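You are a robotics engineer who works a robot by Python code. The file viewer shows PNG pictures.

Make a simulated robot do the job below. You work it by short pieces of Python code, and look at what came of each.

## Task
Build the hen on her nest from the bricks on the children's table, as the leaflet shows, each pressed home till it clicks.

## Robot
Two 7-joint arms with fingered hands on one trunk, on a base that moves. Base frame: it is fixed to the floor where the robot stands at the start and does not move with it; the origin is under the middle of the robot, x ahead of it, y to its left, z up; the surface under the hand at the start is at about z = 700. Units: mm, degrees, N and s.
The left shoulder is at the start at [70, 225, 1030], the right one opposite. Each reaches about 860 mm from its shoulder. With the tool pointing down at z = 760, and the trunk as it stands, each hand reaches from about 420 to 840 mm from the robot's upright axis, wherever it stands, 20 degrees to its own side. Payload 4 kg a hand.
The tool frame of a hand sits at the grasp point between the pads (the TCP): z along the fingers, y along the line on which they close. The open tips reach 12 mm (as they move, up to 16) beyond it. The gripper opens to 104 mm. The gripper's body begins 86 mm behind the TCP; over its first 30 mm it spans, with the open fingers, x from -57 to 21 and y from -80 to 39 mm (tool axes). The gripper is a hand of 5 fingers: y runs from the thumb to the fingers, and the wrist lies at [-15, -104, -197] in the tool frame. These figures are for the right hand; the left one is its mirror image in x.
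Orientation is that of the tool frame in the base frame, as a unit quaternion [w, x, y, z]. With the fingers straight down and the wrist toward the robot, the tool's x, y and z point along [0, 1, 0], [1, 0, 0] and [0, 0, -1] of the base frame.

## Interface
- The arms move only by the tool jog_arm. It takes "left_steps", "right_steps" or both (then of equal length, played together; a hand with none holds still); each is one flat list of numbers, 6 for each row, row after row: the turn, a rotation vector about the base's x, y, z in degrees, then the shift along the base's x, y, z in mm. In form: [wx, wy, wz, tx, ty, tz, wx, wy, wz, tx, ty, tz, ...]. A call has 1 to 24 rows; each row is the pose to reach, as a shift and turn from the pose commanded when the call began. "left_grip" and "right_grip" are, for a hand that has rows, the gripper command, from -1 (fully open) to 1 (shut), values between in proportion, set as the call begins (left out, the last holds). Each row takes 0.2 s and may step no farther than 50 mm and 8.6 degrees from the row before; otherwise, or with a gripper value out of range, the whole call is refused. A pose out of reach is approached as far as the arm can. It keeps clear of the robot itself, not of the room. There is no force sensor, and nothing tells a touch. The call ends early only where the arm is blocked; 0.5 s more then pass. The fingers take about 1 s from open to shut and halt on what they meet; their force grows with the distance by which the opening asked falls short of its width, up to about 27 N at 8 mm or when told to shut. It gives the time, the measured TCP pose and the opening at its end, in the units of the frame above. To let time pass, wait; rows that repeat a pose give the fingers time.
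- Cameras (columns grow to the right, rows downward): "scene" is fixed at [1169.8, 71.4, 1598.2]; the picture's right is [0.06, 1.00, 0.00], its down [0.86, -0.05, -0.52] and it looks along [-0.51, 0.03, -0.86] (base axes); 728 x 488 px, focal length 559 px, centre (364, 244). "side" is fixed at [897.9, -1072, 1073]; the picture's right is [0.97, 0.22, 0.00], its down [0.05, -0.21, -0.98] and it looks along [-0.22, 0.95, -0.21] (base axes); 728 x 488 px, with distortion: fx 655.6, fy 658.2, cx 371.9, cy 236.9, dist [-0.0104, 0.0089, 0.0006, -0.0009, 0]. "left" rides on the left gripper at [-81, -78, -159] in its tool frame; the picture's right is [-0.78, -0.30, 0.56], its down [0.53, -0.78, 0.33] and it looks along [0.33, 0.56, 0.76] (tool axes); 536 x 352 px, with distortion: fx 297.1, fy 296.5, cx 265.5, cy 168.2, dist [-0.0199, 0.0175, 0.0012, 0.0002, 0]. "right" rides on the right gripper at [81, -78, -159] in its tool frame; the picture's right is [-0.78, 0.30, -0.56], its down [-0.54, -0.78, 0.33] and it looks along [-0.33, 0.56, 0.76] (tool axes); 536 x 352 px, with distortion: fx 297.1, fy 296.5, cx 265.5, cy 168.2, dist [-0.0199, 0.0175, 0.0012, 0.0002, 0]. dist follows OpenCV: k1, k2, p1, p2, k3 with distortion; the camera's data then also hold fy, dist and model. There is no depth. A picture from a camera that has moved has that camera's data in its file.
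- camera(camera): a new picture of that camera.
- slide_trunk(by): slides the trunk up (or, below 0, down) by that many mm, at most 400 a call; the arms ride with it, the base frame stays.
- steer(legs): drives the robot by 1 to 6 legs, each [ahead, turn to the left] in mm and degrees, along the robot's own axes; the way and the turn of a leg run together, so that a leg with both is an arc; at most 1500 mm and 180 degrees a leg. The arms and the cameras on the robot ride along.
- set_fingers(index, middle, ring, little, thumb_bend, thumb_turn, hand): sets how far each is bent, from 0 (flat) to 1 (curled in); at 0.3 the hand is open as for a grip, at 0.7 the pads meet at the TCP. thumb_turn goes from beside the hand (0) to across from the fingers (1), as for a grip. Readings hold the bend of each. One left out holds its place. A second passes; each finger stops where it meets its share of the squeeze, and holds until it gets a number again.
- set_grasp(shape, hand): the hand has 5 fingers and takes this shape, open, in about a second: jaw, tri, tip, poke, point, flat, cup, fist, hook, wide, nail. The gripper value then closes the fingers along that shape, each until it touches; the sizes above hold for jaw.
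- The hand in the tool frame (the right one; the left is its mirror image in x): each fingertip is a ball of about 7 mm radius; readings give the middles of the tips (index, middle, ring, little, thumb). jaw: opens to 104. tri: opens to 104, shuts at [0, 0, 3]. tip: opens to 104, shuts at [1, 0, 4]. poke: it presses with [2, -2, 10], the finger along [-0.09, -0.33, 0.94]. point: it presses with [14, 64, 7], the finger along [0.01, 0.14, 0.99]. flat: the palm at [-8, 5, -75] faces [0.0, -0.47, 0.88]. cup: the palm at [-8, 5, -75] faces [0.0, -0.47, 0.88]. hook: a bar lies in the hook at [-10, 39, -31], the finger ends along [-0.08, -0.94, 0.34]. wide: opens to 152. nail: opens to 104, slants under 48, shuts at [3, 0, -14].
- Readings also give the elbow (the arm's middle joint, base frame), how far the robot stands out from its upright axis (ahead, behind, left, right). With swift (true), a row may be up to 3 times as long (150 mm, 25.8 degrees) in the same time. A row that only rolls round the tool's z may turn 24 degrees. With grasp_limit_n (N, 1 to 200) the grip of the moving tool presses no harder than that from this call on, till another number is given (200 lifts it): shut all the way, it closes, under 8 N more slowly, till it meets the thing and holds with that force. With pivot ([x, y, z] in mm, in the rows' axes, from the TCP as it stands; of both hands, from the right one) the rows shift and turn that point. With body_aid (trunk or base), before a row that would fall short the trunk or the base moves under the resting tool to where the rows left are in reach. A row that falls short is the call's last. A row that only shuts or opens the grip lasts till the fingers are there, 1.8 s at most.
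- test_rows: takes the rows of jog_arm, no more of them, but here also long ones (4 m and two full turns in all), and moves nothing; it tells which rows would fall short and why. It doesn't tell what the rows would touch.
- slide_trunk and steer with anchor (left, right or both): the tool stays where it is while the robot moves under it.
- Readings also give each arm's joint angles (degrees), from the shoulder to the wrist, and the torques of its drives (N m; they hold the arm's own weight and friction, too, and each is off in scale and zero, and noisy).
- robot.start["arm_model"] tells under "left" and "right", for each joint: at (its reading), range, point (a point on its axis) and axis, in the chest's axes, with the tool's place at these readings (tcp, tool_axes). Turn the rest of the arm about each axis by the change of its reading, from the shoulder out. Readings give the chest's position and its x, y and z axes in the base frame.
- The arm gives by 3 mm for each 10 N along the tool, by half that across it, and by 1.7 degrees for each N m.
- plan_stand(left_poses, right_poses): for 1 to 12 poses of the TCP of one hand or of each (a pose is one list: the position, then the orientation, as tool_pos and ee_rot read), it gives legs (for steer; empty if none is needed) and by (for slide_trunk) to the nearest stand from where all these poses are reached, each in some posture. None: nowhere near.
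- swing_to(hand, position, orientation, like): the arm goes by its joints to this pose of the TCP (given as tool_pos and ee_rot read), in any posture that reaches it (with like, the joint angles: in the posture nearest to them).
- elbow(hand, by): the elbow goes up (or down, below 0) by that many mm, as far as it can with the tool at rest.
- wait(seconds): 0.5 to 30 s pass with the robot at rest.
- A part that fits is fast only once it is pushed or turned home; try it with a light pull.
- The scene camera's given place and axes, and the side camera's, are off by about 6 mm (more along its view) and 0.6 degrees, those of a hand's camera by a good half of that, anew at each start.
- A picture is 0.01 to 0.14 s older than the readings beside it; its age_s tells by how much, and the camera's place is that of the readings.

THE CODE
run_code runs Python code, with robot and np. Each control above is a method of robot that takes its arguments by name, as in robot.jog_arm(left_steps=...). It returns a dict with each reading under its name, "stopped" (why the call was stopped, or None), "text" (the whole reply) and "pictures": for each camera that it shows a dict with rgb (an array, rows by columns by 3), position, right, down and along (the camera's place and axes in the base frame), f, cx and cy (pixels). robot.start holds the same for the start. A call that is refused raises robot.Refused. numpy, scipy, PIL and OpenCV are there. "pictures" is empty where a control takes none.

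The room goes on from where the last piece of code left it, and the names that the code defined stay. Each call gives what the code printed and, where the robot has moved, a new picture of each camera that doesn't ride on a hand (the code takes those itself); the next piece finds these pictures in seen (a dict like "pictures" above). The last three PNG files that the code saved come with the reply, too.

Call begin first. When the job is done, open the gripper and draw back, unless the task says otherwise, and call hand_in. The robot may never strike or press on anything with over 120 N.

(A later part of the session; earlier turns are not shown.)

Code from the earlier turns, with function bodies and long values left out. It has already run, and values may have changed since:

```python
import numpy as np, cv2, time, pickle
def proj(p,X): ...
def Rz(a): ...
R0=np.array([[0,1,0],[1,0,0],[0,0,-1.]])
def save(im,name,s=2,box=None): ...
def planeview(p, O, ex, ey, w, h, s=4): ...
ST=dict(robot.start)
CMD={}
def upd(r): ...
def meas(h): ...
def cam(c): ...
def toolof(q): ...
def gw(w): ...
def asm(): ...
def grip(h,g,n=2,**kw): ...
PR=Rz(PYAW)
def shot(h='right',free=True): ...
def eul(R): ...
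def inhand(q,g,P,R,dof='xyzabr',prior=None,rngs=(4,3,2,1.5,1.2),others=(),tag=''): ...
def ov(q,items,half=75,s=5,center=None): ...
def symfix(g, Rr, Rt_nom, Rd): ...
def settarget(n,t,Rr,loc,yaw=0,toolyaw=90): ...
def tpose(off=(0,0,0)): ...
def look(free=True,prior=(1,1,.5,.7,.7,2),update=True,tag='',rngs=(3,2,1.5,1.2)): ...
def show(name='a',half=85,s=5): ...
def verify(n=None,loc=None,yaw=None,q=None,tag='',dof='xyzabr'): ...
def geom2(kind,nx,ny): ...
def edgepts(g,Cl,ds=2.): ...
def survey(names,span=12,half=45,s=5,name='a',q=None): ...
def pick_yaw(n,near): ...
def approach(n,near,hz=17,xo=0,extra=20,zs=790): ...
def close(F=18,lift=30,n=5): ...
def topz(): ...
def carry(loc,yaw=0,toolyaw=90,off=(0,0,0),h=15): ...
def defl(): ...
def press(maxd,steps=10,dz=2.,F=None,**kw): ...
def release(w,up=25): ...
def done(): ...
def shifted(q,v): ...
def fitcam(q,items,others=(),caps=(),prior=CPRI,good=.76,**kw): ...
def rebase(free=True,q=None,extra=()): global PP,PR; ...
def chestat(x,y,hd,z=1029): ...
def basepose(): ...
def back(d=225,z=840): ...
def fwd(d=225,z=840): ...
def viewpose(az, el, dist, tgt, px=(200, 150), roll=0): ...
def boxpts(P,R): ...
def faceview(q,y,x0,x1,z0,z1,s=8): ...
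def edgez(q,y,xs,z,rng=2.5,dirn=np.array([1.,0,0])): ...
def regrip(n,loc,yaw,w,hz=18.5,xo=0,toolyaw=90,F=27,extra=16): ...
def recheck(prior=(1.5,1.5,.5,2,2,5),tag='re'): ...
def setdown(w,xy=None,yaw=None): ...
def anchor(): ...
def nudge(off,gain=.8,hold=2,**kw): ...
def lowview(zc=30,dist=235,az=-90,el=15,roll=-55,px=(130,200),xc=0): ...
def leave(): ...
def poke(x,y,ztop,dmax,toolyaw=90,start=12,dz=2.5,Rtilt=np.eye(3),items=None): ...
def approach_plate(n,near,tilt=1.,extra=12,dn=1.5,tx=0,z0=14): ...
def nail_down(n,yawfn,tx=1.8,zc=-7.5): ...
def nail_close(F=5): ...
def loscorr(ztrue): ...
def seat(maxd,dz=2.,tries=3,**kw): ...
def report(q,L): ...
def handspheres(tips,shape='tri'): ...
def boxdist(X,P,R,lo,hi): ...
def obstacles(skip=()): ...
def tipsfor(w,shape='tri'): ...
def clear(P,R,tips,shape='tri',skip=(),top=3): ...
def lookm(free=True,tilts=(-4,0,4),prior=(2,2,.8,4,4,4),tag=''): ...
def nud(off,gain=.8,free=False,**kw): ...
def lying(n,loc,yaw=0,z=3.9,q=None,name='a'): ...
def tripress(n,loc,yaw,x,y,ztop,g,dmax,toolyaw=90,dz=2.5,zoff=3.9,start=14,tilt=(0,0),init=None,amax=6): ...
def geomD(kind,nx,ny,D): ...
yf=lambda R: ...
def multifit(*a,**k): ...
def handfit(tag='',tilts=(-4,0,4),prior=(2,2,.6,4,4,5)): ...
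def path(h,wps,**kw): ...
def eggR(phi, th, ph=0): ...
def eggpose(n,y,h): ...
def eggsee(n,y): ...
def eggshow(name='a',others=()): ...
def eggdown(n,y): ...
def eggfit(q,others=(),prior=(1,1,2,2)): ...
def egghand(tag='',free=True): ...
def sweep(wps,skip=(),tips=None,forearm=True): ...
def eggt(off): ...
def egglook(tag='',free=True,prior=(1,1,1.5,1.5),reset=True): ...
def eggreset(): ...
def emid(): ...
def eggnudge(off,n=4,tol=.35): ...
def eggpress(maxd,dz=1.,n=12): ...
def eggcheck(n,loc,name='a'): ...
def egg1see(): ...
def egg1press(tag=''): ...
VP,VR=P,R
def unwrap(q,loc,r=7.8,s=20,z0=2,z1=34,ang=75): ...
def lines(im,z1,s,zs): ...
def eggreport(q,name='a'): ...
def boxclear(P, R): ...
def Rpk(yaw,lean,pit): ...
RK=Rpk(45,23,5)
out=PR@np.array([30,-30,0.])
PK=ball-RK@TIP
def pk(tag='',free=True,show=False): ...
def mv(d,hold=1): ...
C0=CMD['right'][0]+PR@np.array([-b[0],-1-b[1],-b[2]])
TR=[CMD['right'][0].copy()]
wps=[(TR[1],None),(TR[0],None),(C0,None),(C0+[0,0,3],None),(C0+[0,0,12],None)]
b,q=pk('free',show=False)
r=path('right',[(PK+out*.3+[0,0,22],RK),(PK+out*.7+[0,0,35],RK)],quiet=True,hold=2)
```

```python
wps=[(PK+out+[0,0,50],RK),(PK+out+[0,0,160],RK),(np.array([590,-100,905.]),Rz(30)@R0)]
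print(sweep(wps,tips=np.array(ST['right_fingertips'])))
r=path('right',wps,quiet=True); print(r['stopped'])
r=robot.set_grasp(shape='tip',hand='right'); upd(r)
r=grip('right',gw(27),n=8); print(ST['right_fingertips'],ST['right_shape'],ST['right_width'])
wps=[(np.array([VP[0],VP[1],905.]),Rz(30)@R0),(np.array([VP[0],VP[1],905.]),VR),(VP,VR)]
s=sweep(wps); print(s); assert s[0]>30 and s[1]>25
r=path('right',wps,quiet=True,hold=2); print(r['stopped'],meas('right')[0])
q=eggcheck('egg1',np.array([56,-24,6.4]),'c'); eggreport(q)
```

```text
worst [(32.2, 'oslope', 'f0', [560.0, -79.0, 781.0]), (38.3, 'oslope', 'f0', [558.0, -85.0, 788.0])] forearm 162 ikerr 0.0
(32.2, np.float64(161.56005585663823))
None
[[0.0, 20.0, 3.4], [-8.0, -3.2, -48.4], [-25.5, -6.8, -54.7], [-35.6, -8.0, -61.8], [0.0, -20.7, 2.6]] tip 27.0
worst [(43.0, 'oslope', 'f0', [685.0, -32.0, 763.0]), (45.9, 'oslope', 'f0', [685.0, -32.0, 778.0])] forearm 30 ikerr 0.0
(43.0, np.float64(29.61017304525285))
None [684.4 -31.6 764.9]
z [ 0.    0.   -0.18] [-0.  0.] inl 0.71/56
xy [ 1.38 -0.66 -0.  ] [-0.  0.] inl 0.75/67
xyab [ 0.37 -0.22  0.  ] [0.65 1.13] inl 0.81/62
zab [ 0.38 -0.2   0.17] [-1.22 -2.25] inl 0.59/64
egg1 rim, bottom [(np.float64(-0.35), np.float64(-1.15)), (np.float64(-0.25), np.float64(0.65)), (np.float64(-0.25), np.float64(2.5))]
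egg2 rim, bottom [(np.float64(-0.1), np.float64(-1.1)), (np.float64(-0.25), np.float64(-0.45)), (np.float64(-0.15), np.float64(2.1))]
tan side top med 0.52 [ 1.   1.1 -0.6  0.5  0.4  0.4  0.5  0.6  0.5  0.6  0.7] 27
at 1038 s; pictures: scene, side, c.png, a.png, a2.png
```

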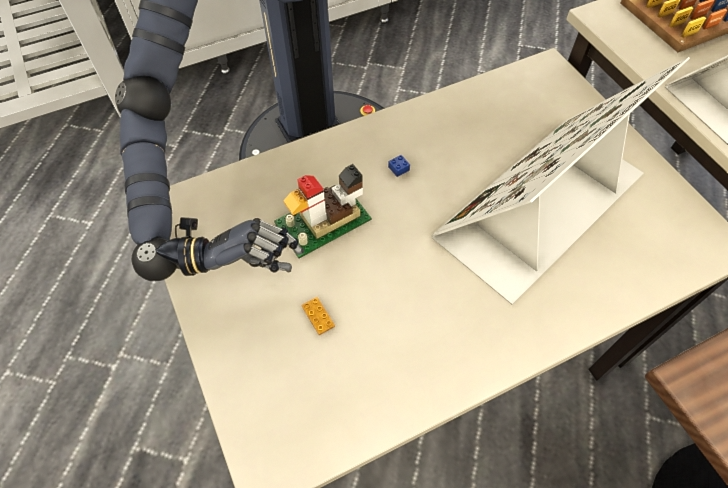

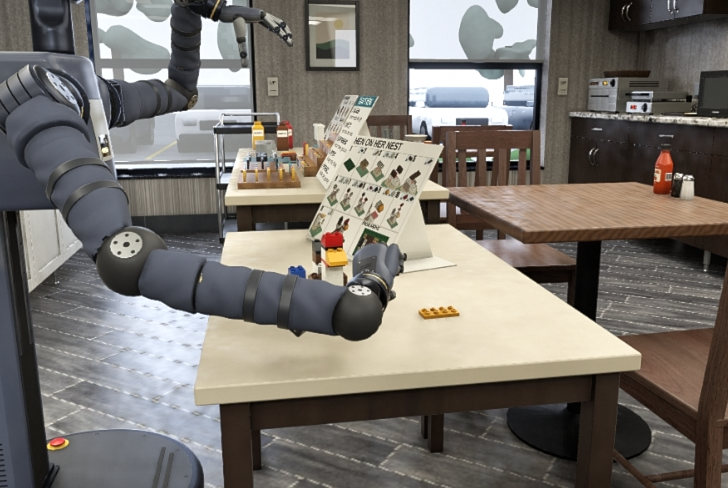

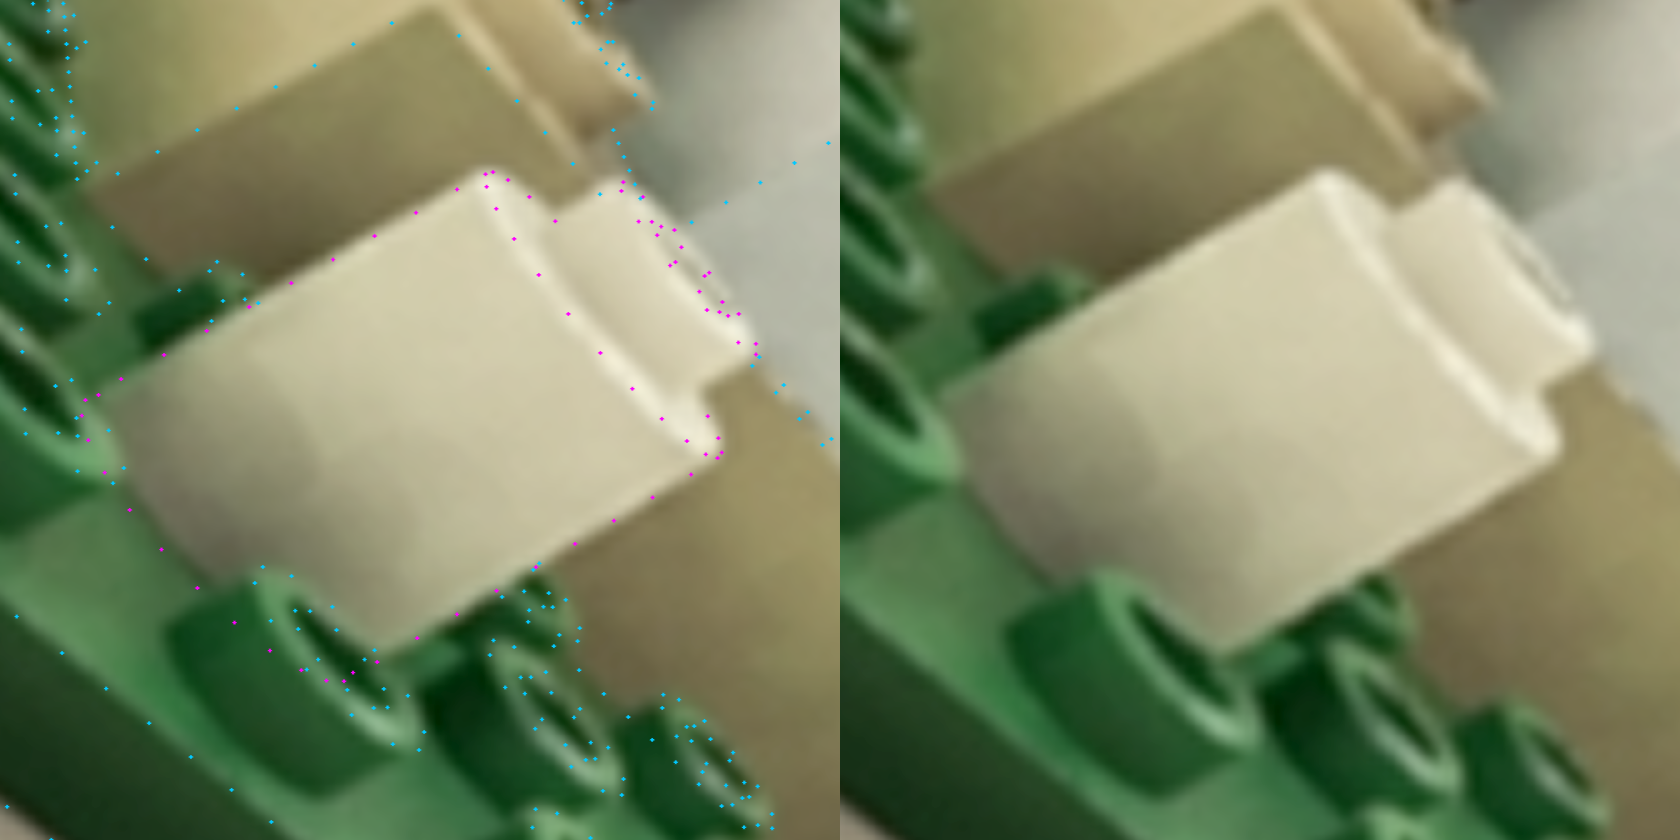

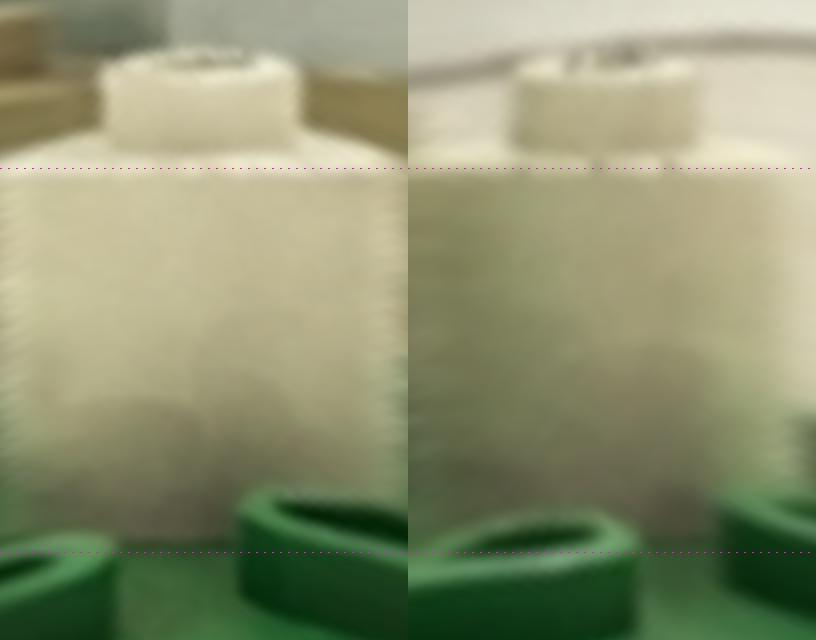

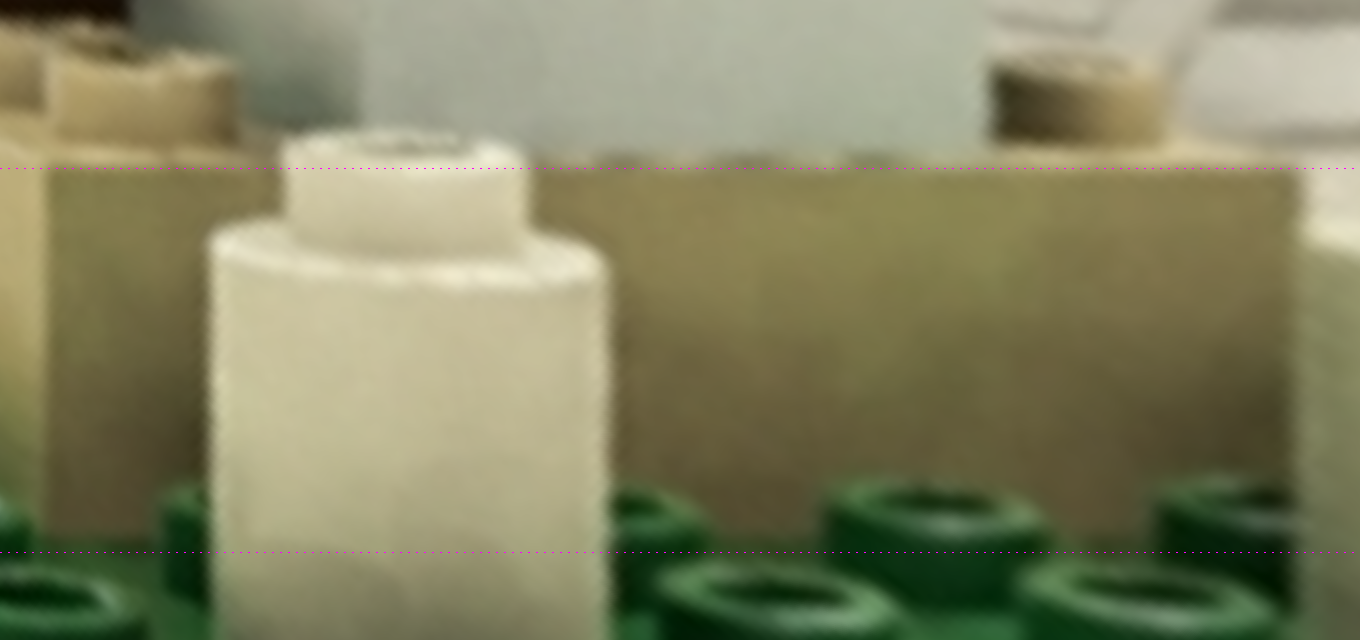

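```python
r=path('right',[(np.array([VP[0],VP[1],905.]),None),(np.array([VP[0],VP[1],905.]),Rz(30)@R0),(np.array([560,-130,930.]),Rz(30)@R0)],quiet=True); print(r['stopped'])
r=robot.set_grasp(shape='jaw',hand='right'); upd(r)
r=grip('right',-1,n=6); print(ST['right_width'],ST['right_shape'])
q=shot(); save(q['rgb'],'a',2)
ql=cam('left'); save(ql['rgb'],'b',2)
import glob,os
print(sorted(glob.glob('*.png'),key=os.path.getmtime))
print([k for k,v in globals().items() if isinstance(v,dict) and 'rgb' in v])
```

```text
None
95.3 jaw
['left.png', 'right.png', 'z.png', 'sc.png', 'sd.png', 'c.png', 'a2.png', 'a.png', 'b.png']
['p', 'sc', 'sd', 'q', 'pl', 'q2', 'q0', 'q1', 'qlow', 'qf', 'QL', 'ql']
at 1046 s; pictures: scene, side, a.png, b.png
```

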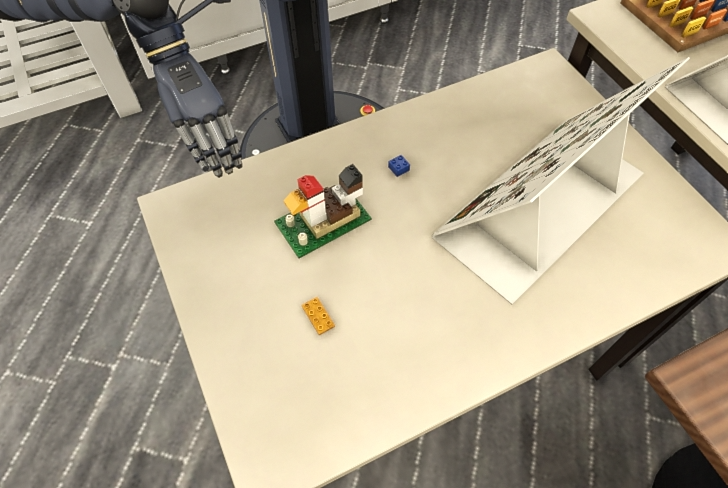

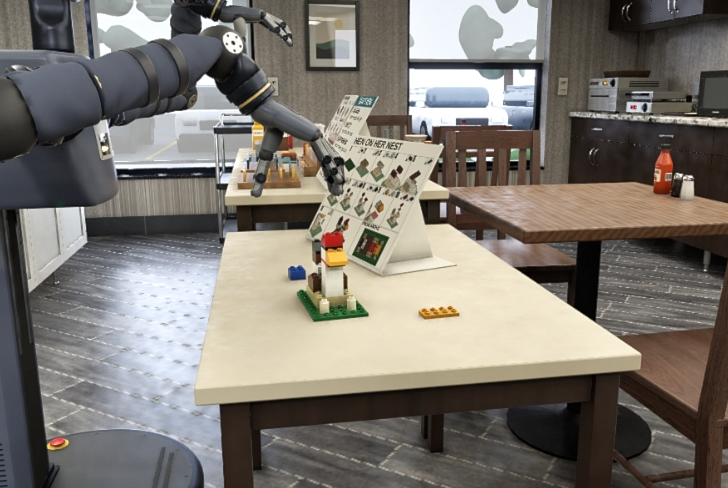

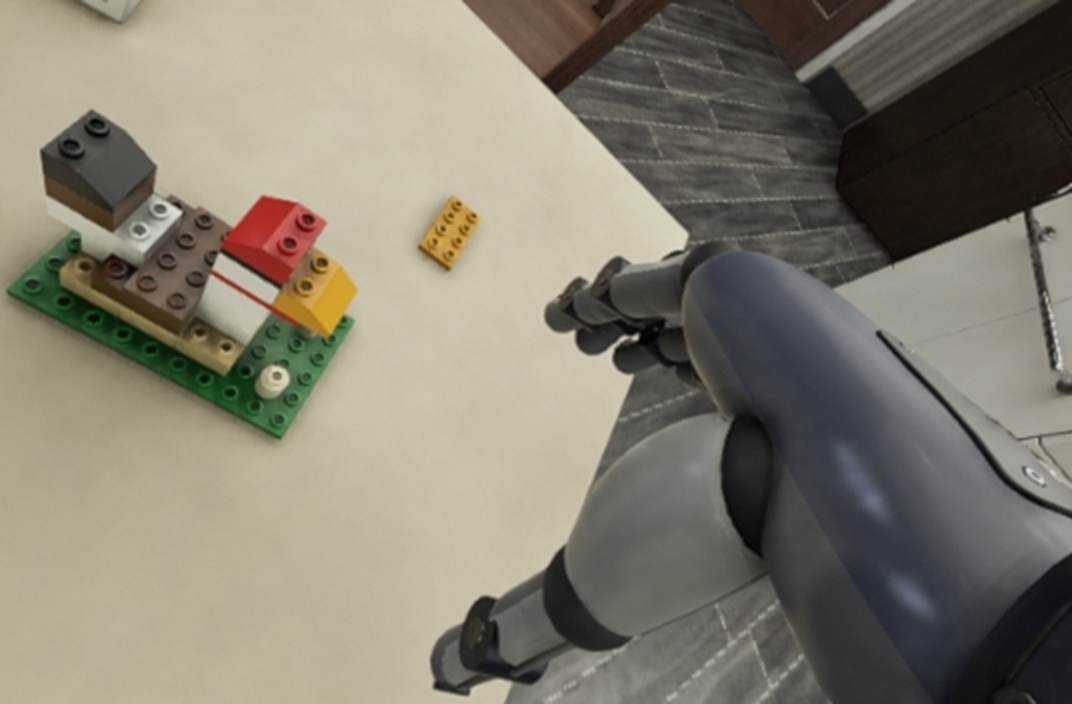

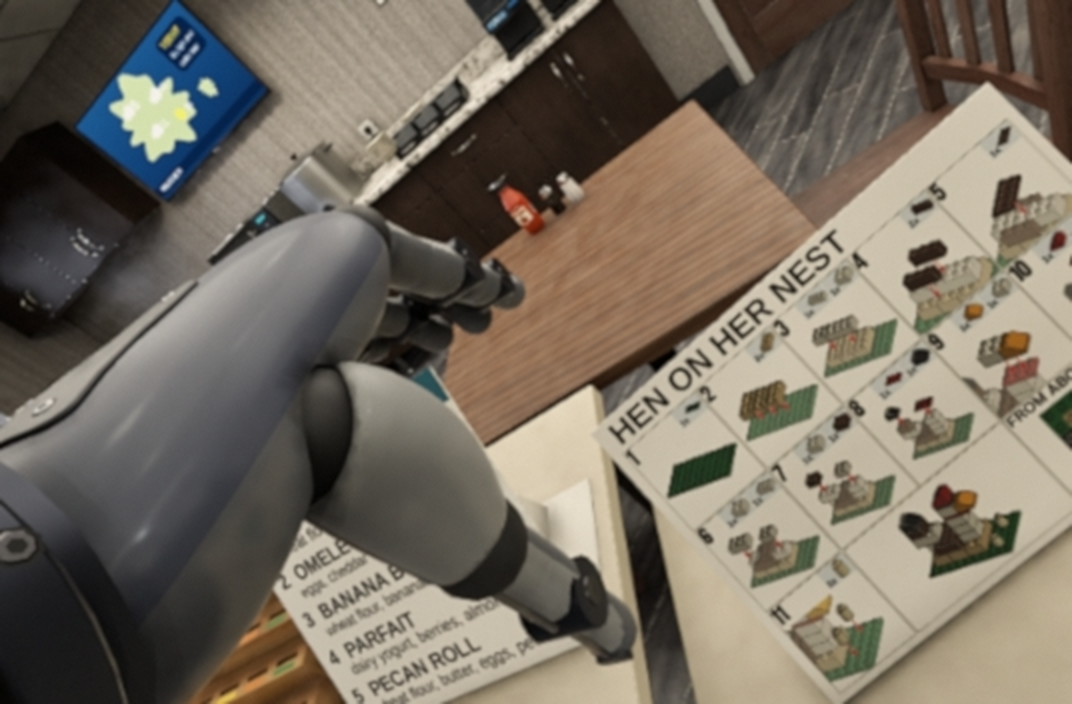

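```python
r=path('right',[(np.array([500,-190,950.]),Rz(30)@R0)],quiet=True,hold=3); print(r['stopped'],ST['right_width'])
pics=[]
for k,v in list(globals().items()):
    if isinstance(v,dict) and 'rgb' in v: pics.append((k,v))
    elif isinstance(v,(list,tuple)): pics+= [(f'{k}[{i}]',x) for i,x in enumerate(v) if isinstance(x,dict) and 'rgb' in x]
    elif isinstance(v,dict): pics+=[(f'{k}[{i}]',x) for i,x in v.items() if isinstance(x,dict) and 'rgb' in x]
BRc,BLc,TRc,TLc=map(np.array,((620,225,704.),(347,544,702.),(737,313,964.),(460,640,961.)))
ex=(BRc-BLc); W=np.linalg.norm(ex); ex/=W; ey=(BLc-TLc); H=np.linalg.norm(ey); ey/=H
for nm,u,v,w,h,out_ in(('final',.2,.62,.42,.38,'a'),('above',.58,.62,.42,.38,'b')):
    O=TLc+ex*u*W+ey*v*H; Cn=O+ex*w*W/2+ey*h*H/2; best=[]
    for k,p_ in pics:
        try:
            d=Cn-np.array(p_['position']); uv=proj(p_,Cn[None])[0]
            if d@np.array(p_['along'])>0 and 40<uv[0]<p_['rgb'].shape[1]-40 and 40<uv[1]<p_['rgb'].shape[0]-40: best.append((np.linalg.norm(d)/p_['f'],k,p_))
        except Exception as e: pass
    best.sort(key=lambda t:t[0]); print(nm,[(round(a,2),k) for a,k,_ in best[:4]])
    save(np.array(planeview(best[0][2],O,ex,ey,w*W,h*H,5)),out_,1)
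```

```text
None 95.3
final [(np.float64(0.9), 'PICS[1]'), (np.float64(0.9), 'LP[0]'), (np.float64(0.94), 'PICS[103]'), (np.float64(0.94), 'PICS[104]')]
above [(np.float64(0.55), 'PICS[460]'), (np.float64(0.62), 'PICS[459]'), (np.float64(0.62), 'PICS[463]'), (np.float64(0.9), 'PICS[3]')]
at 1049 s; pictures: scene, side, a.png, b.png
```

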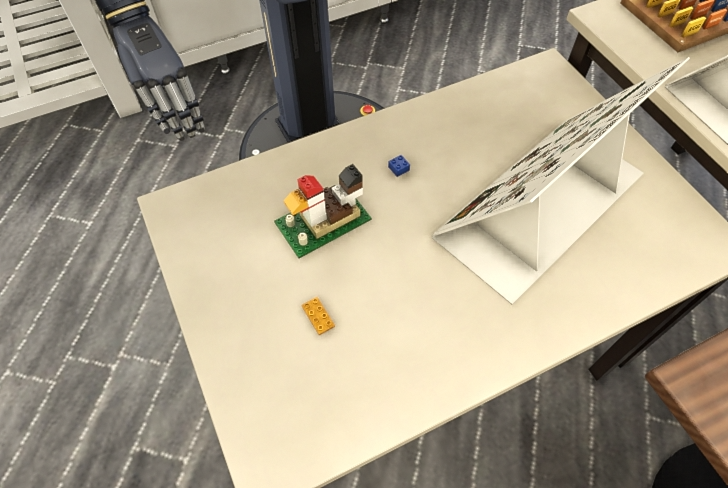

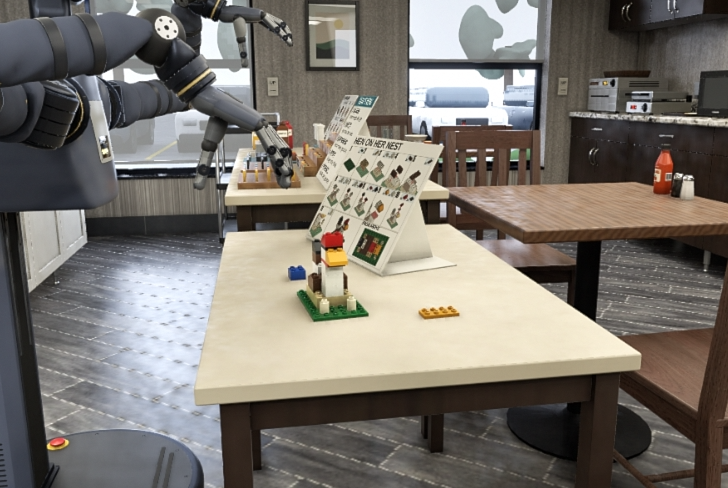

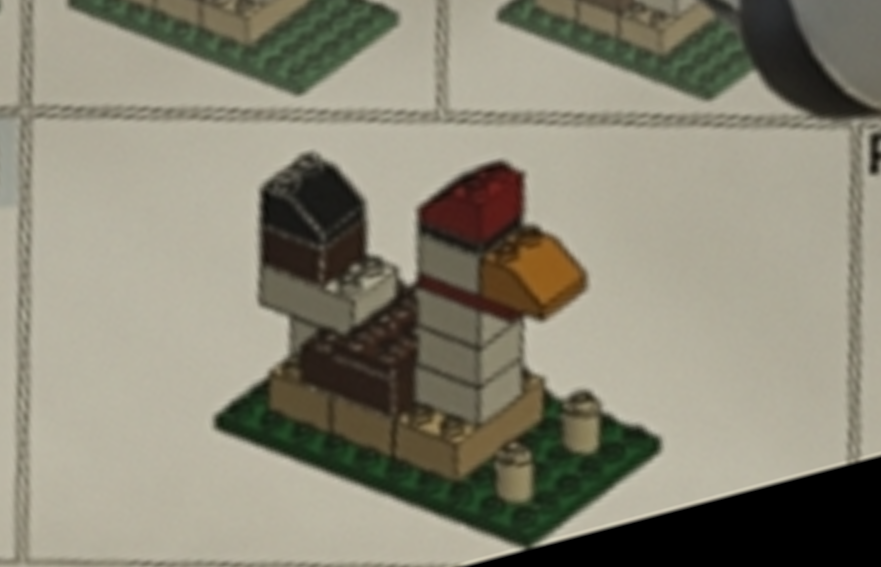

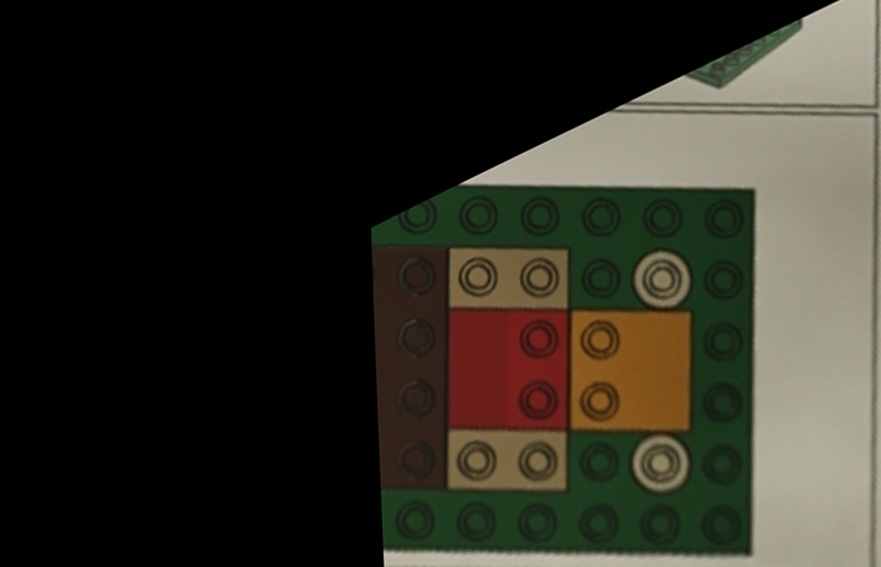

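```python
r=grip('right',-1,n=6,grasp_limit_n=200); r=robot.wait(seconds=2); upd(r); print(ST['right_width'],ST['left_width'],ST['right_tool_pos'],ST['left_tool_pos'])
save(cam('scene')['rgb'],'a',6,box=(255,145,420,275)); save(cam('side')['rgb'],'b',6,box=(275,220,400,335))
```

```text
95.3 104.1 [500.2, -189.6, 947.4] [288.3, 456.1, 1168.6]
at 1055 s; pictures: scene, side, a.png, b.png
```

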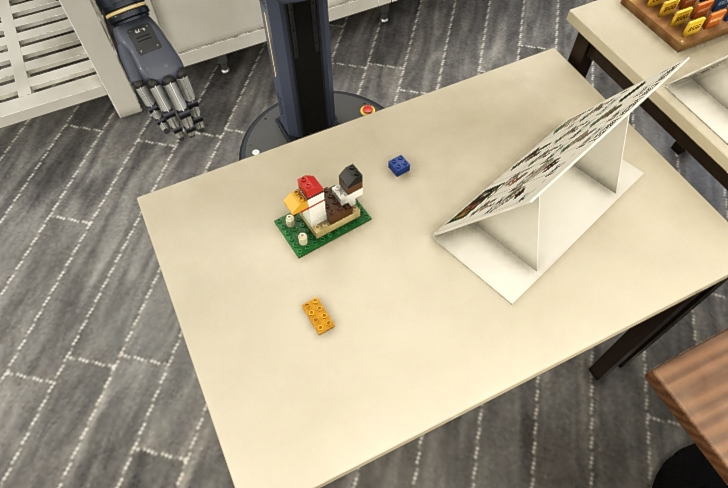

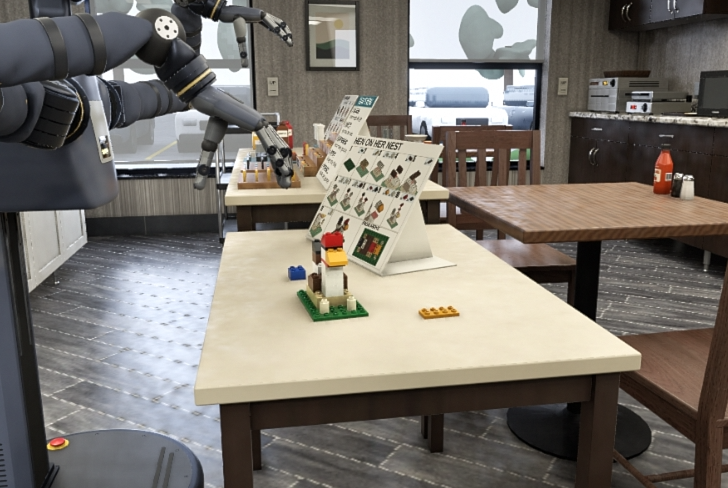

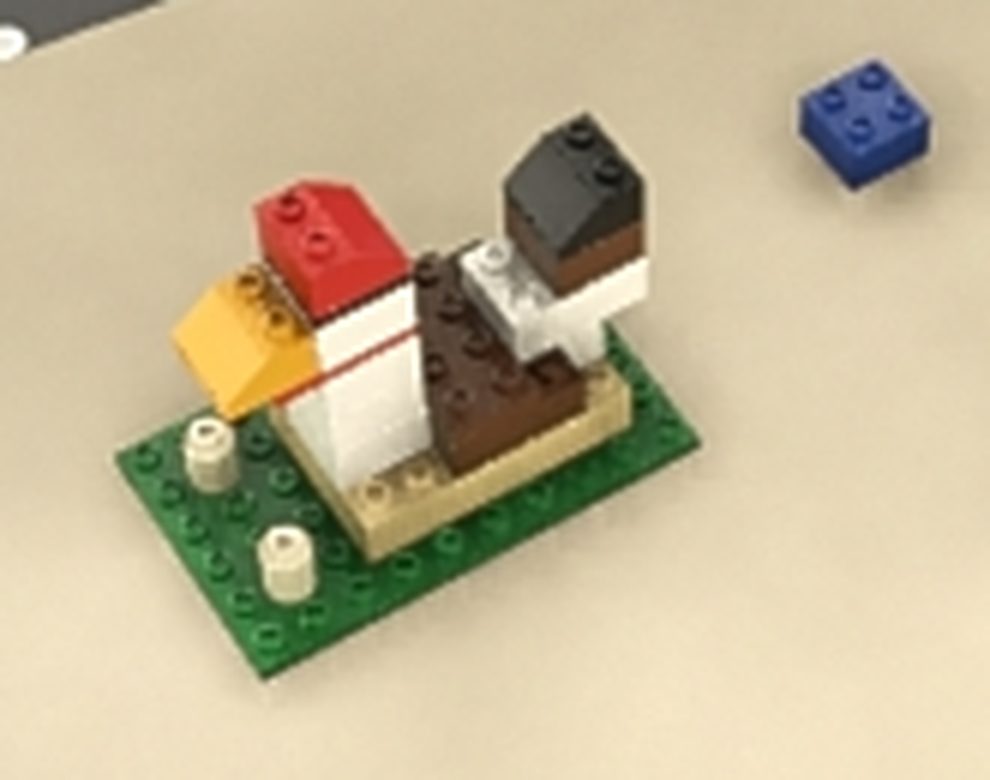

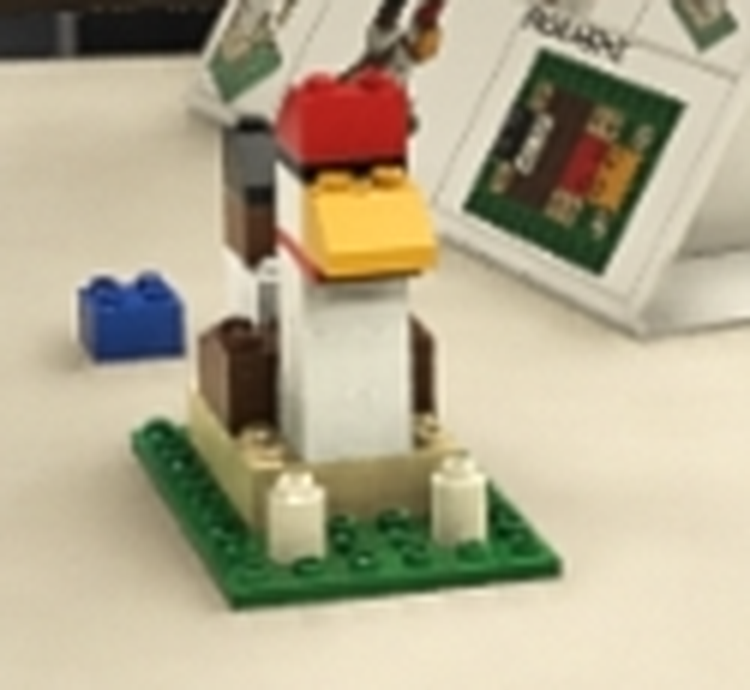

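Request:
hand_in()

```text
Handed in.
```

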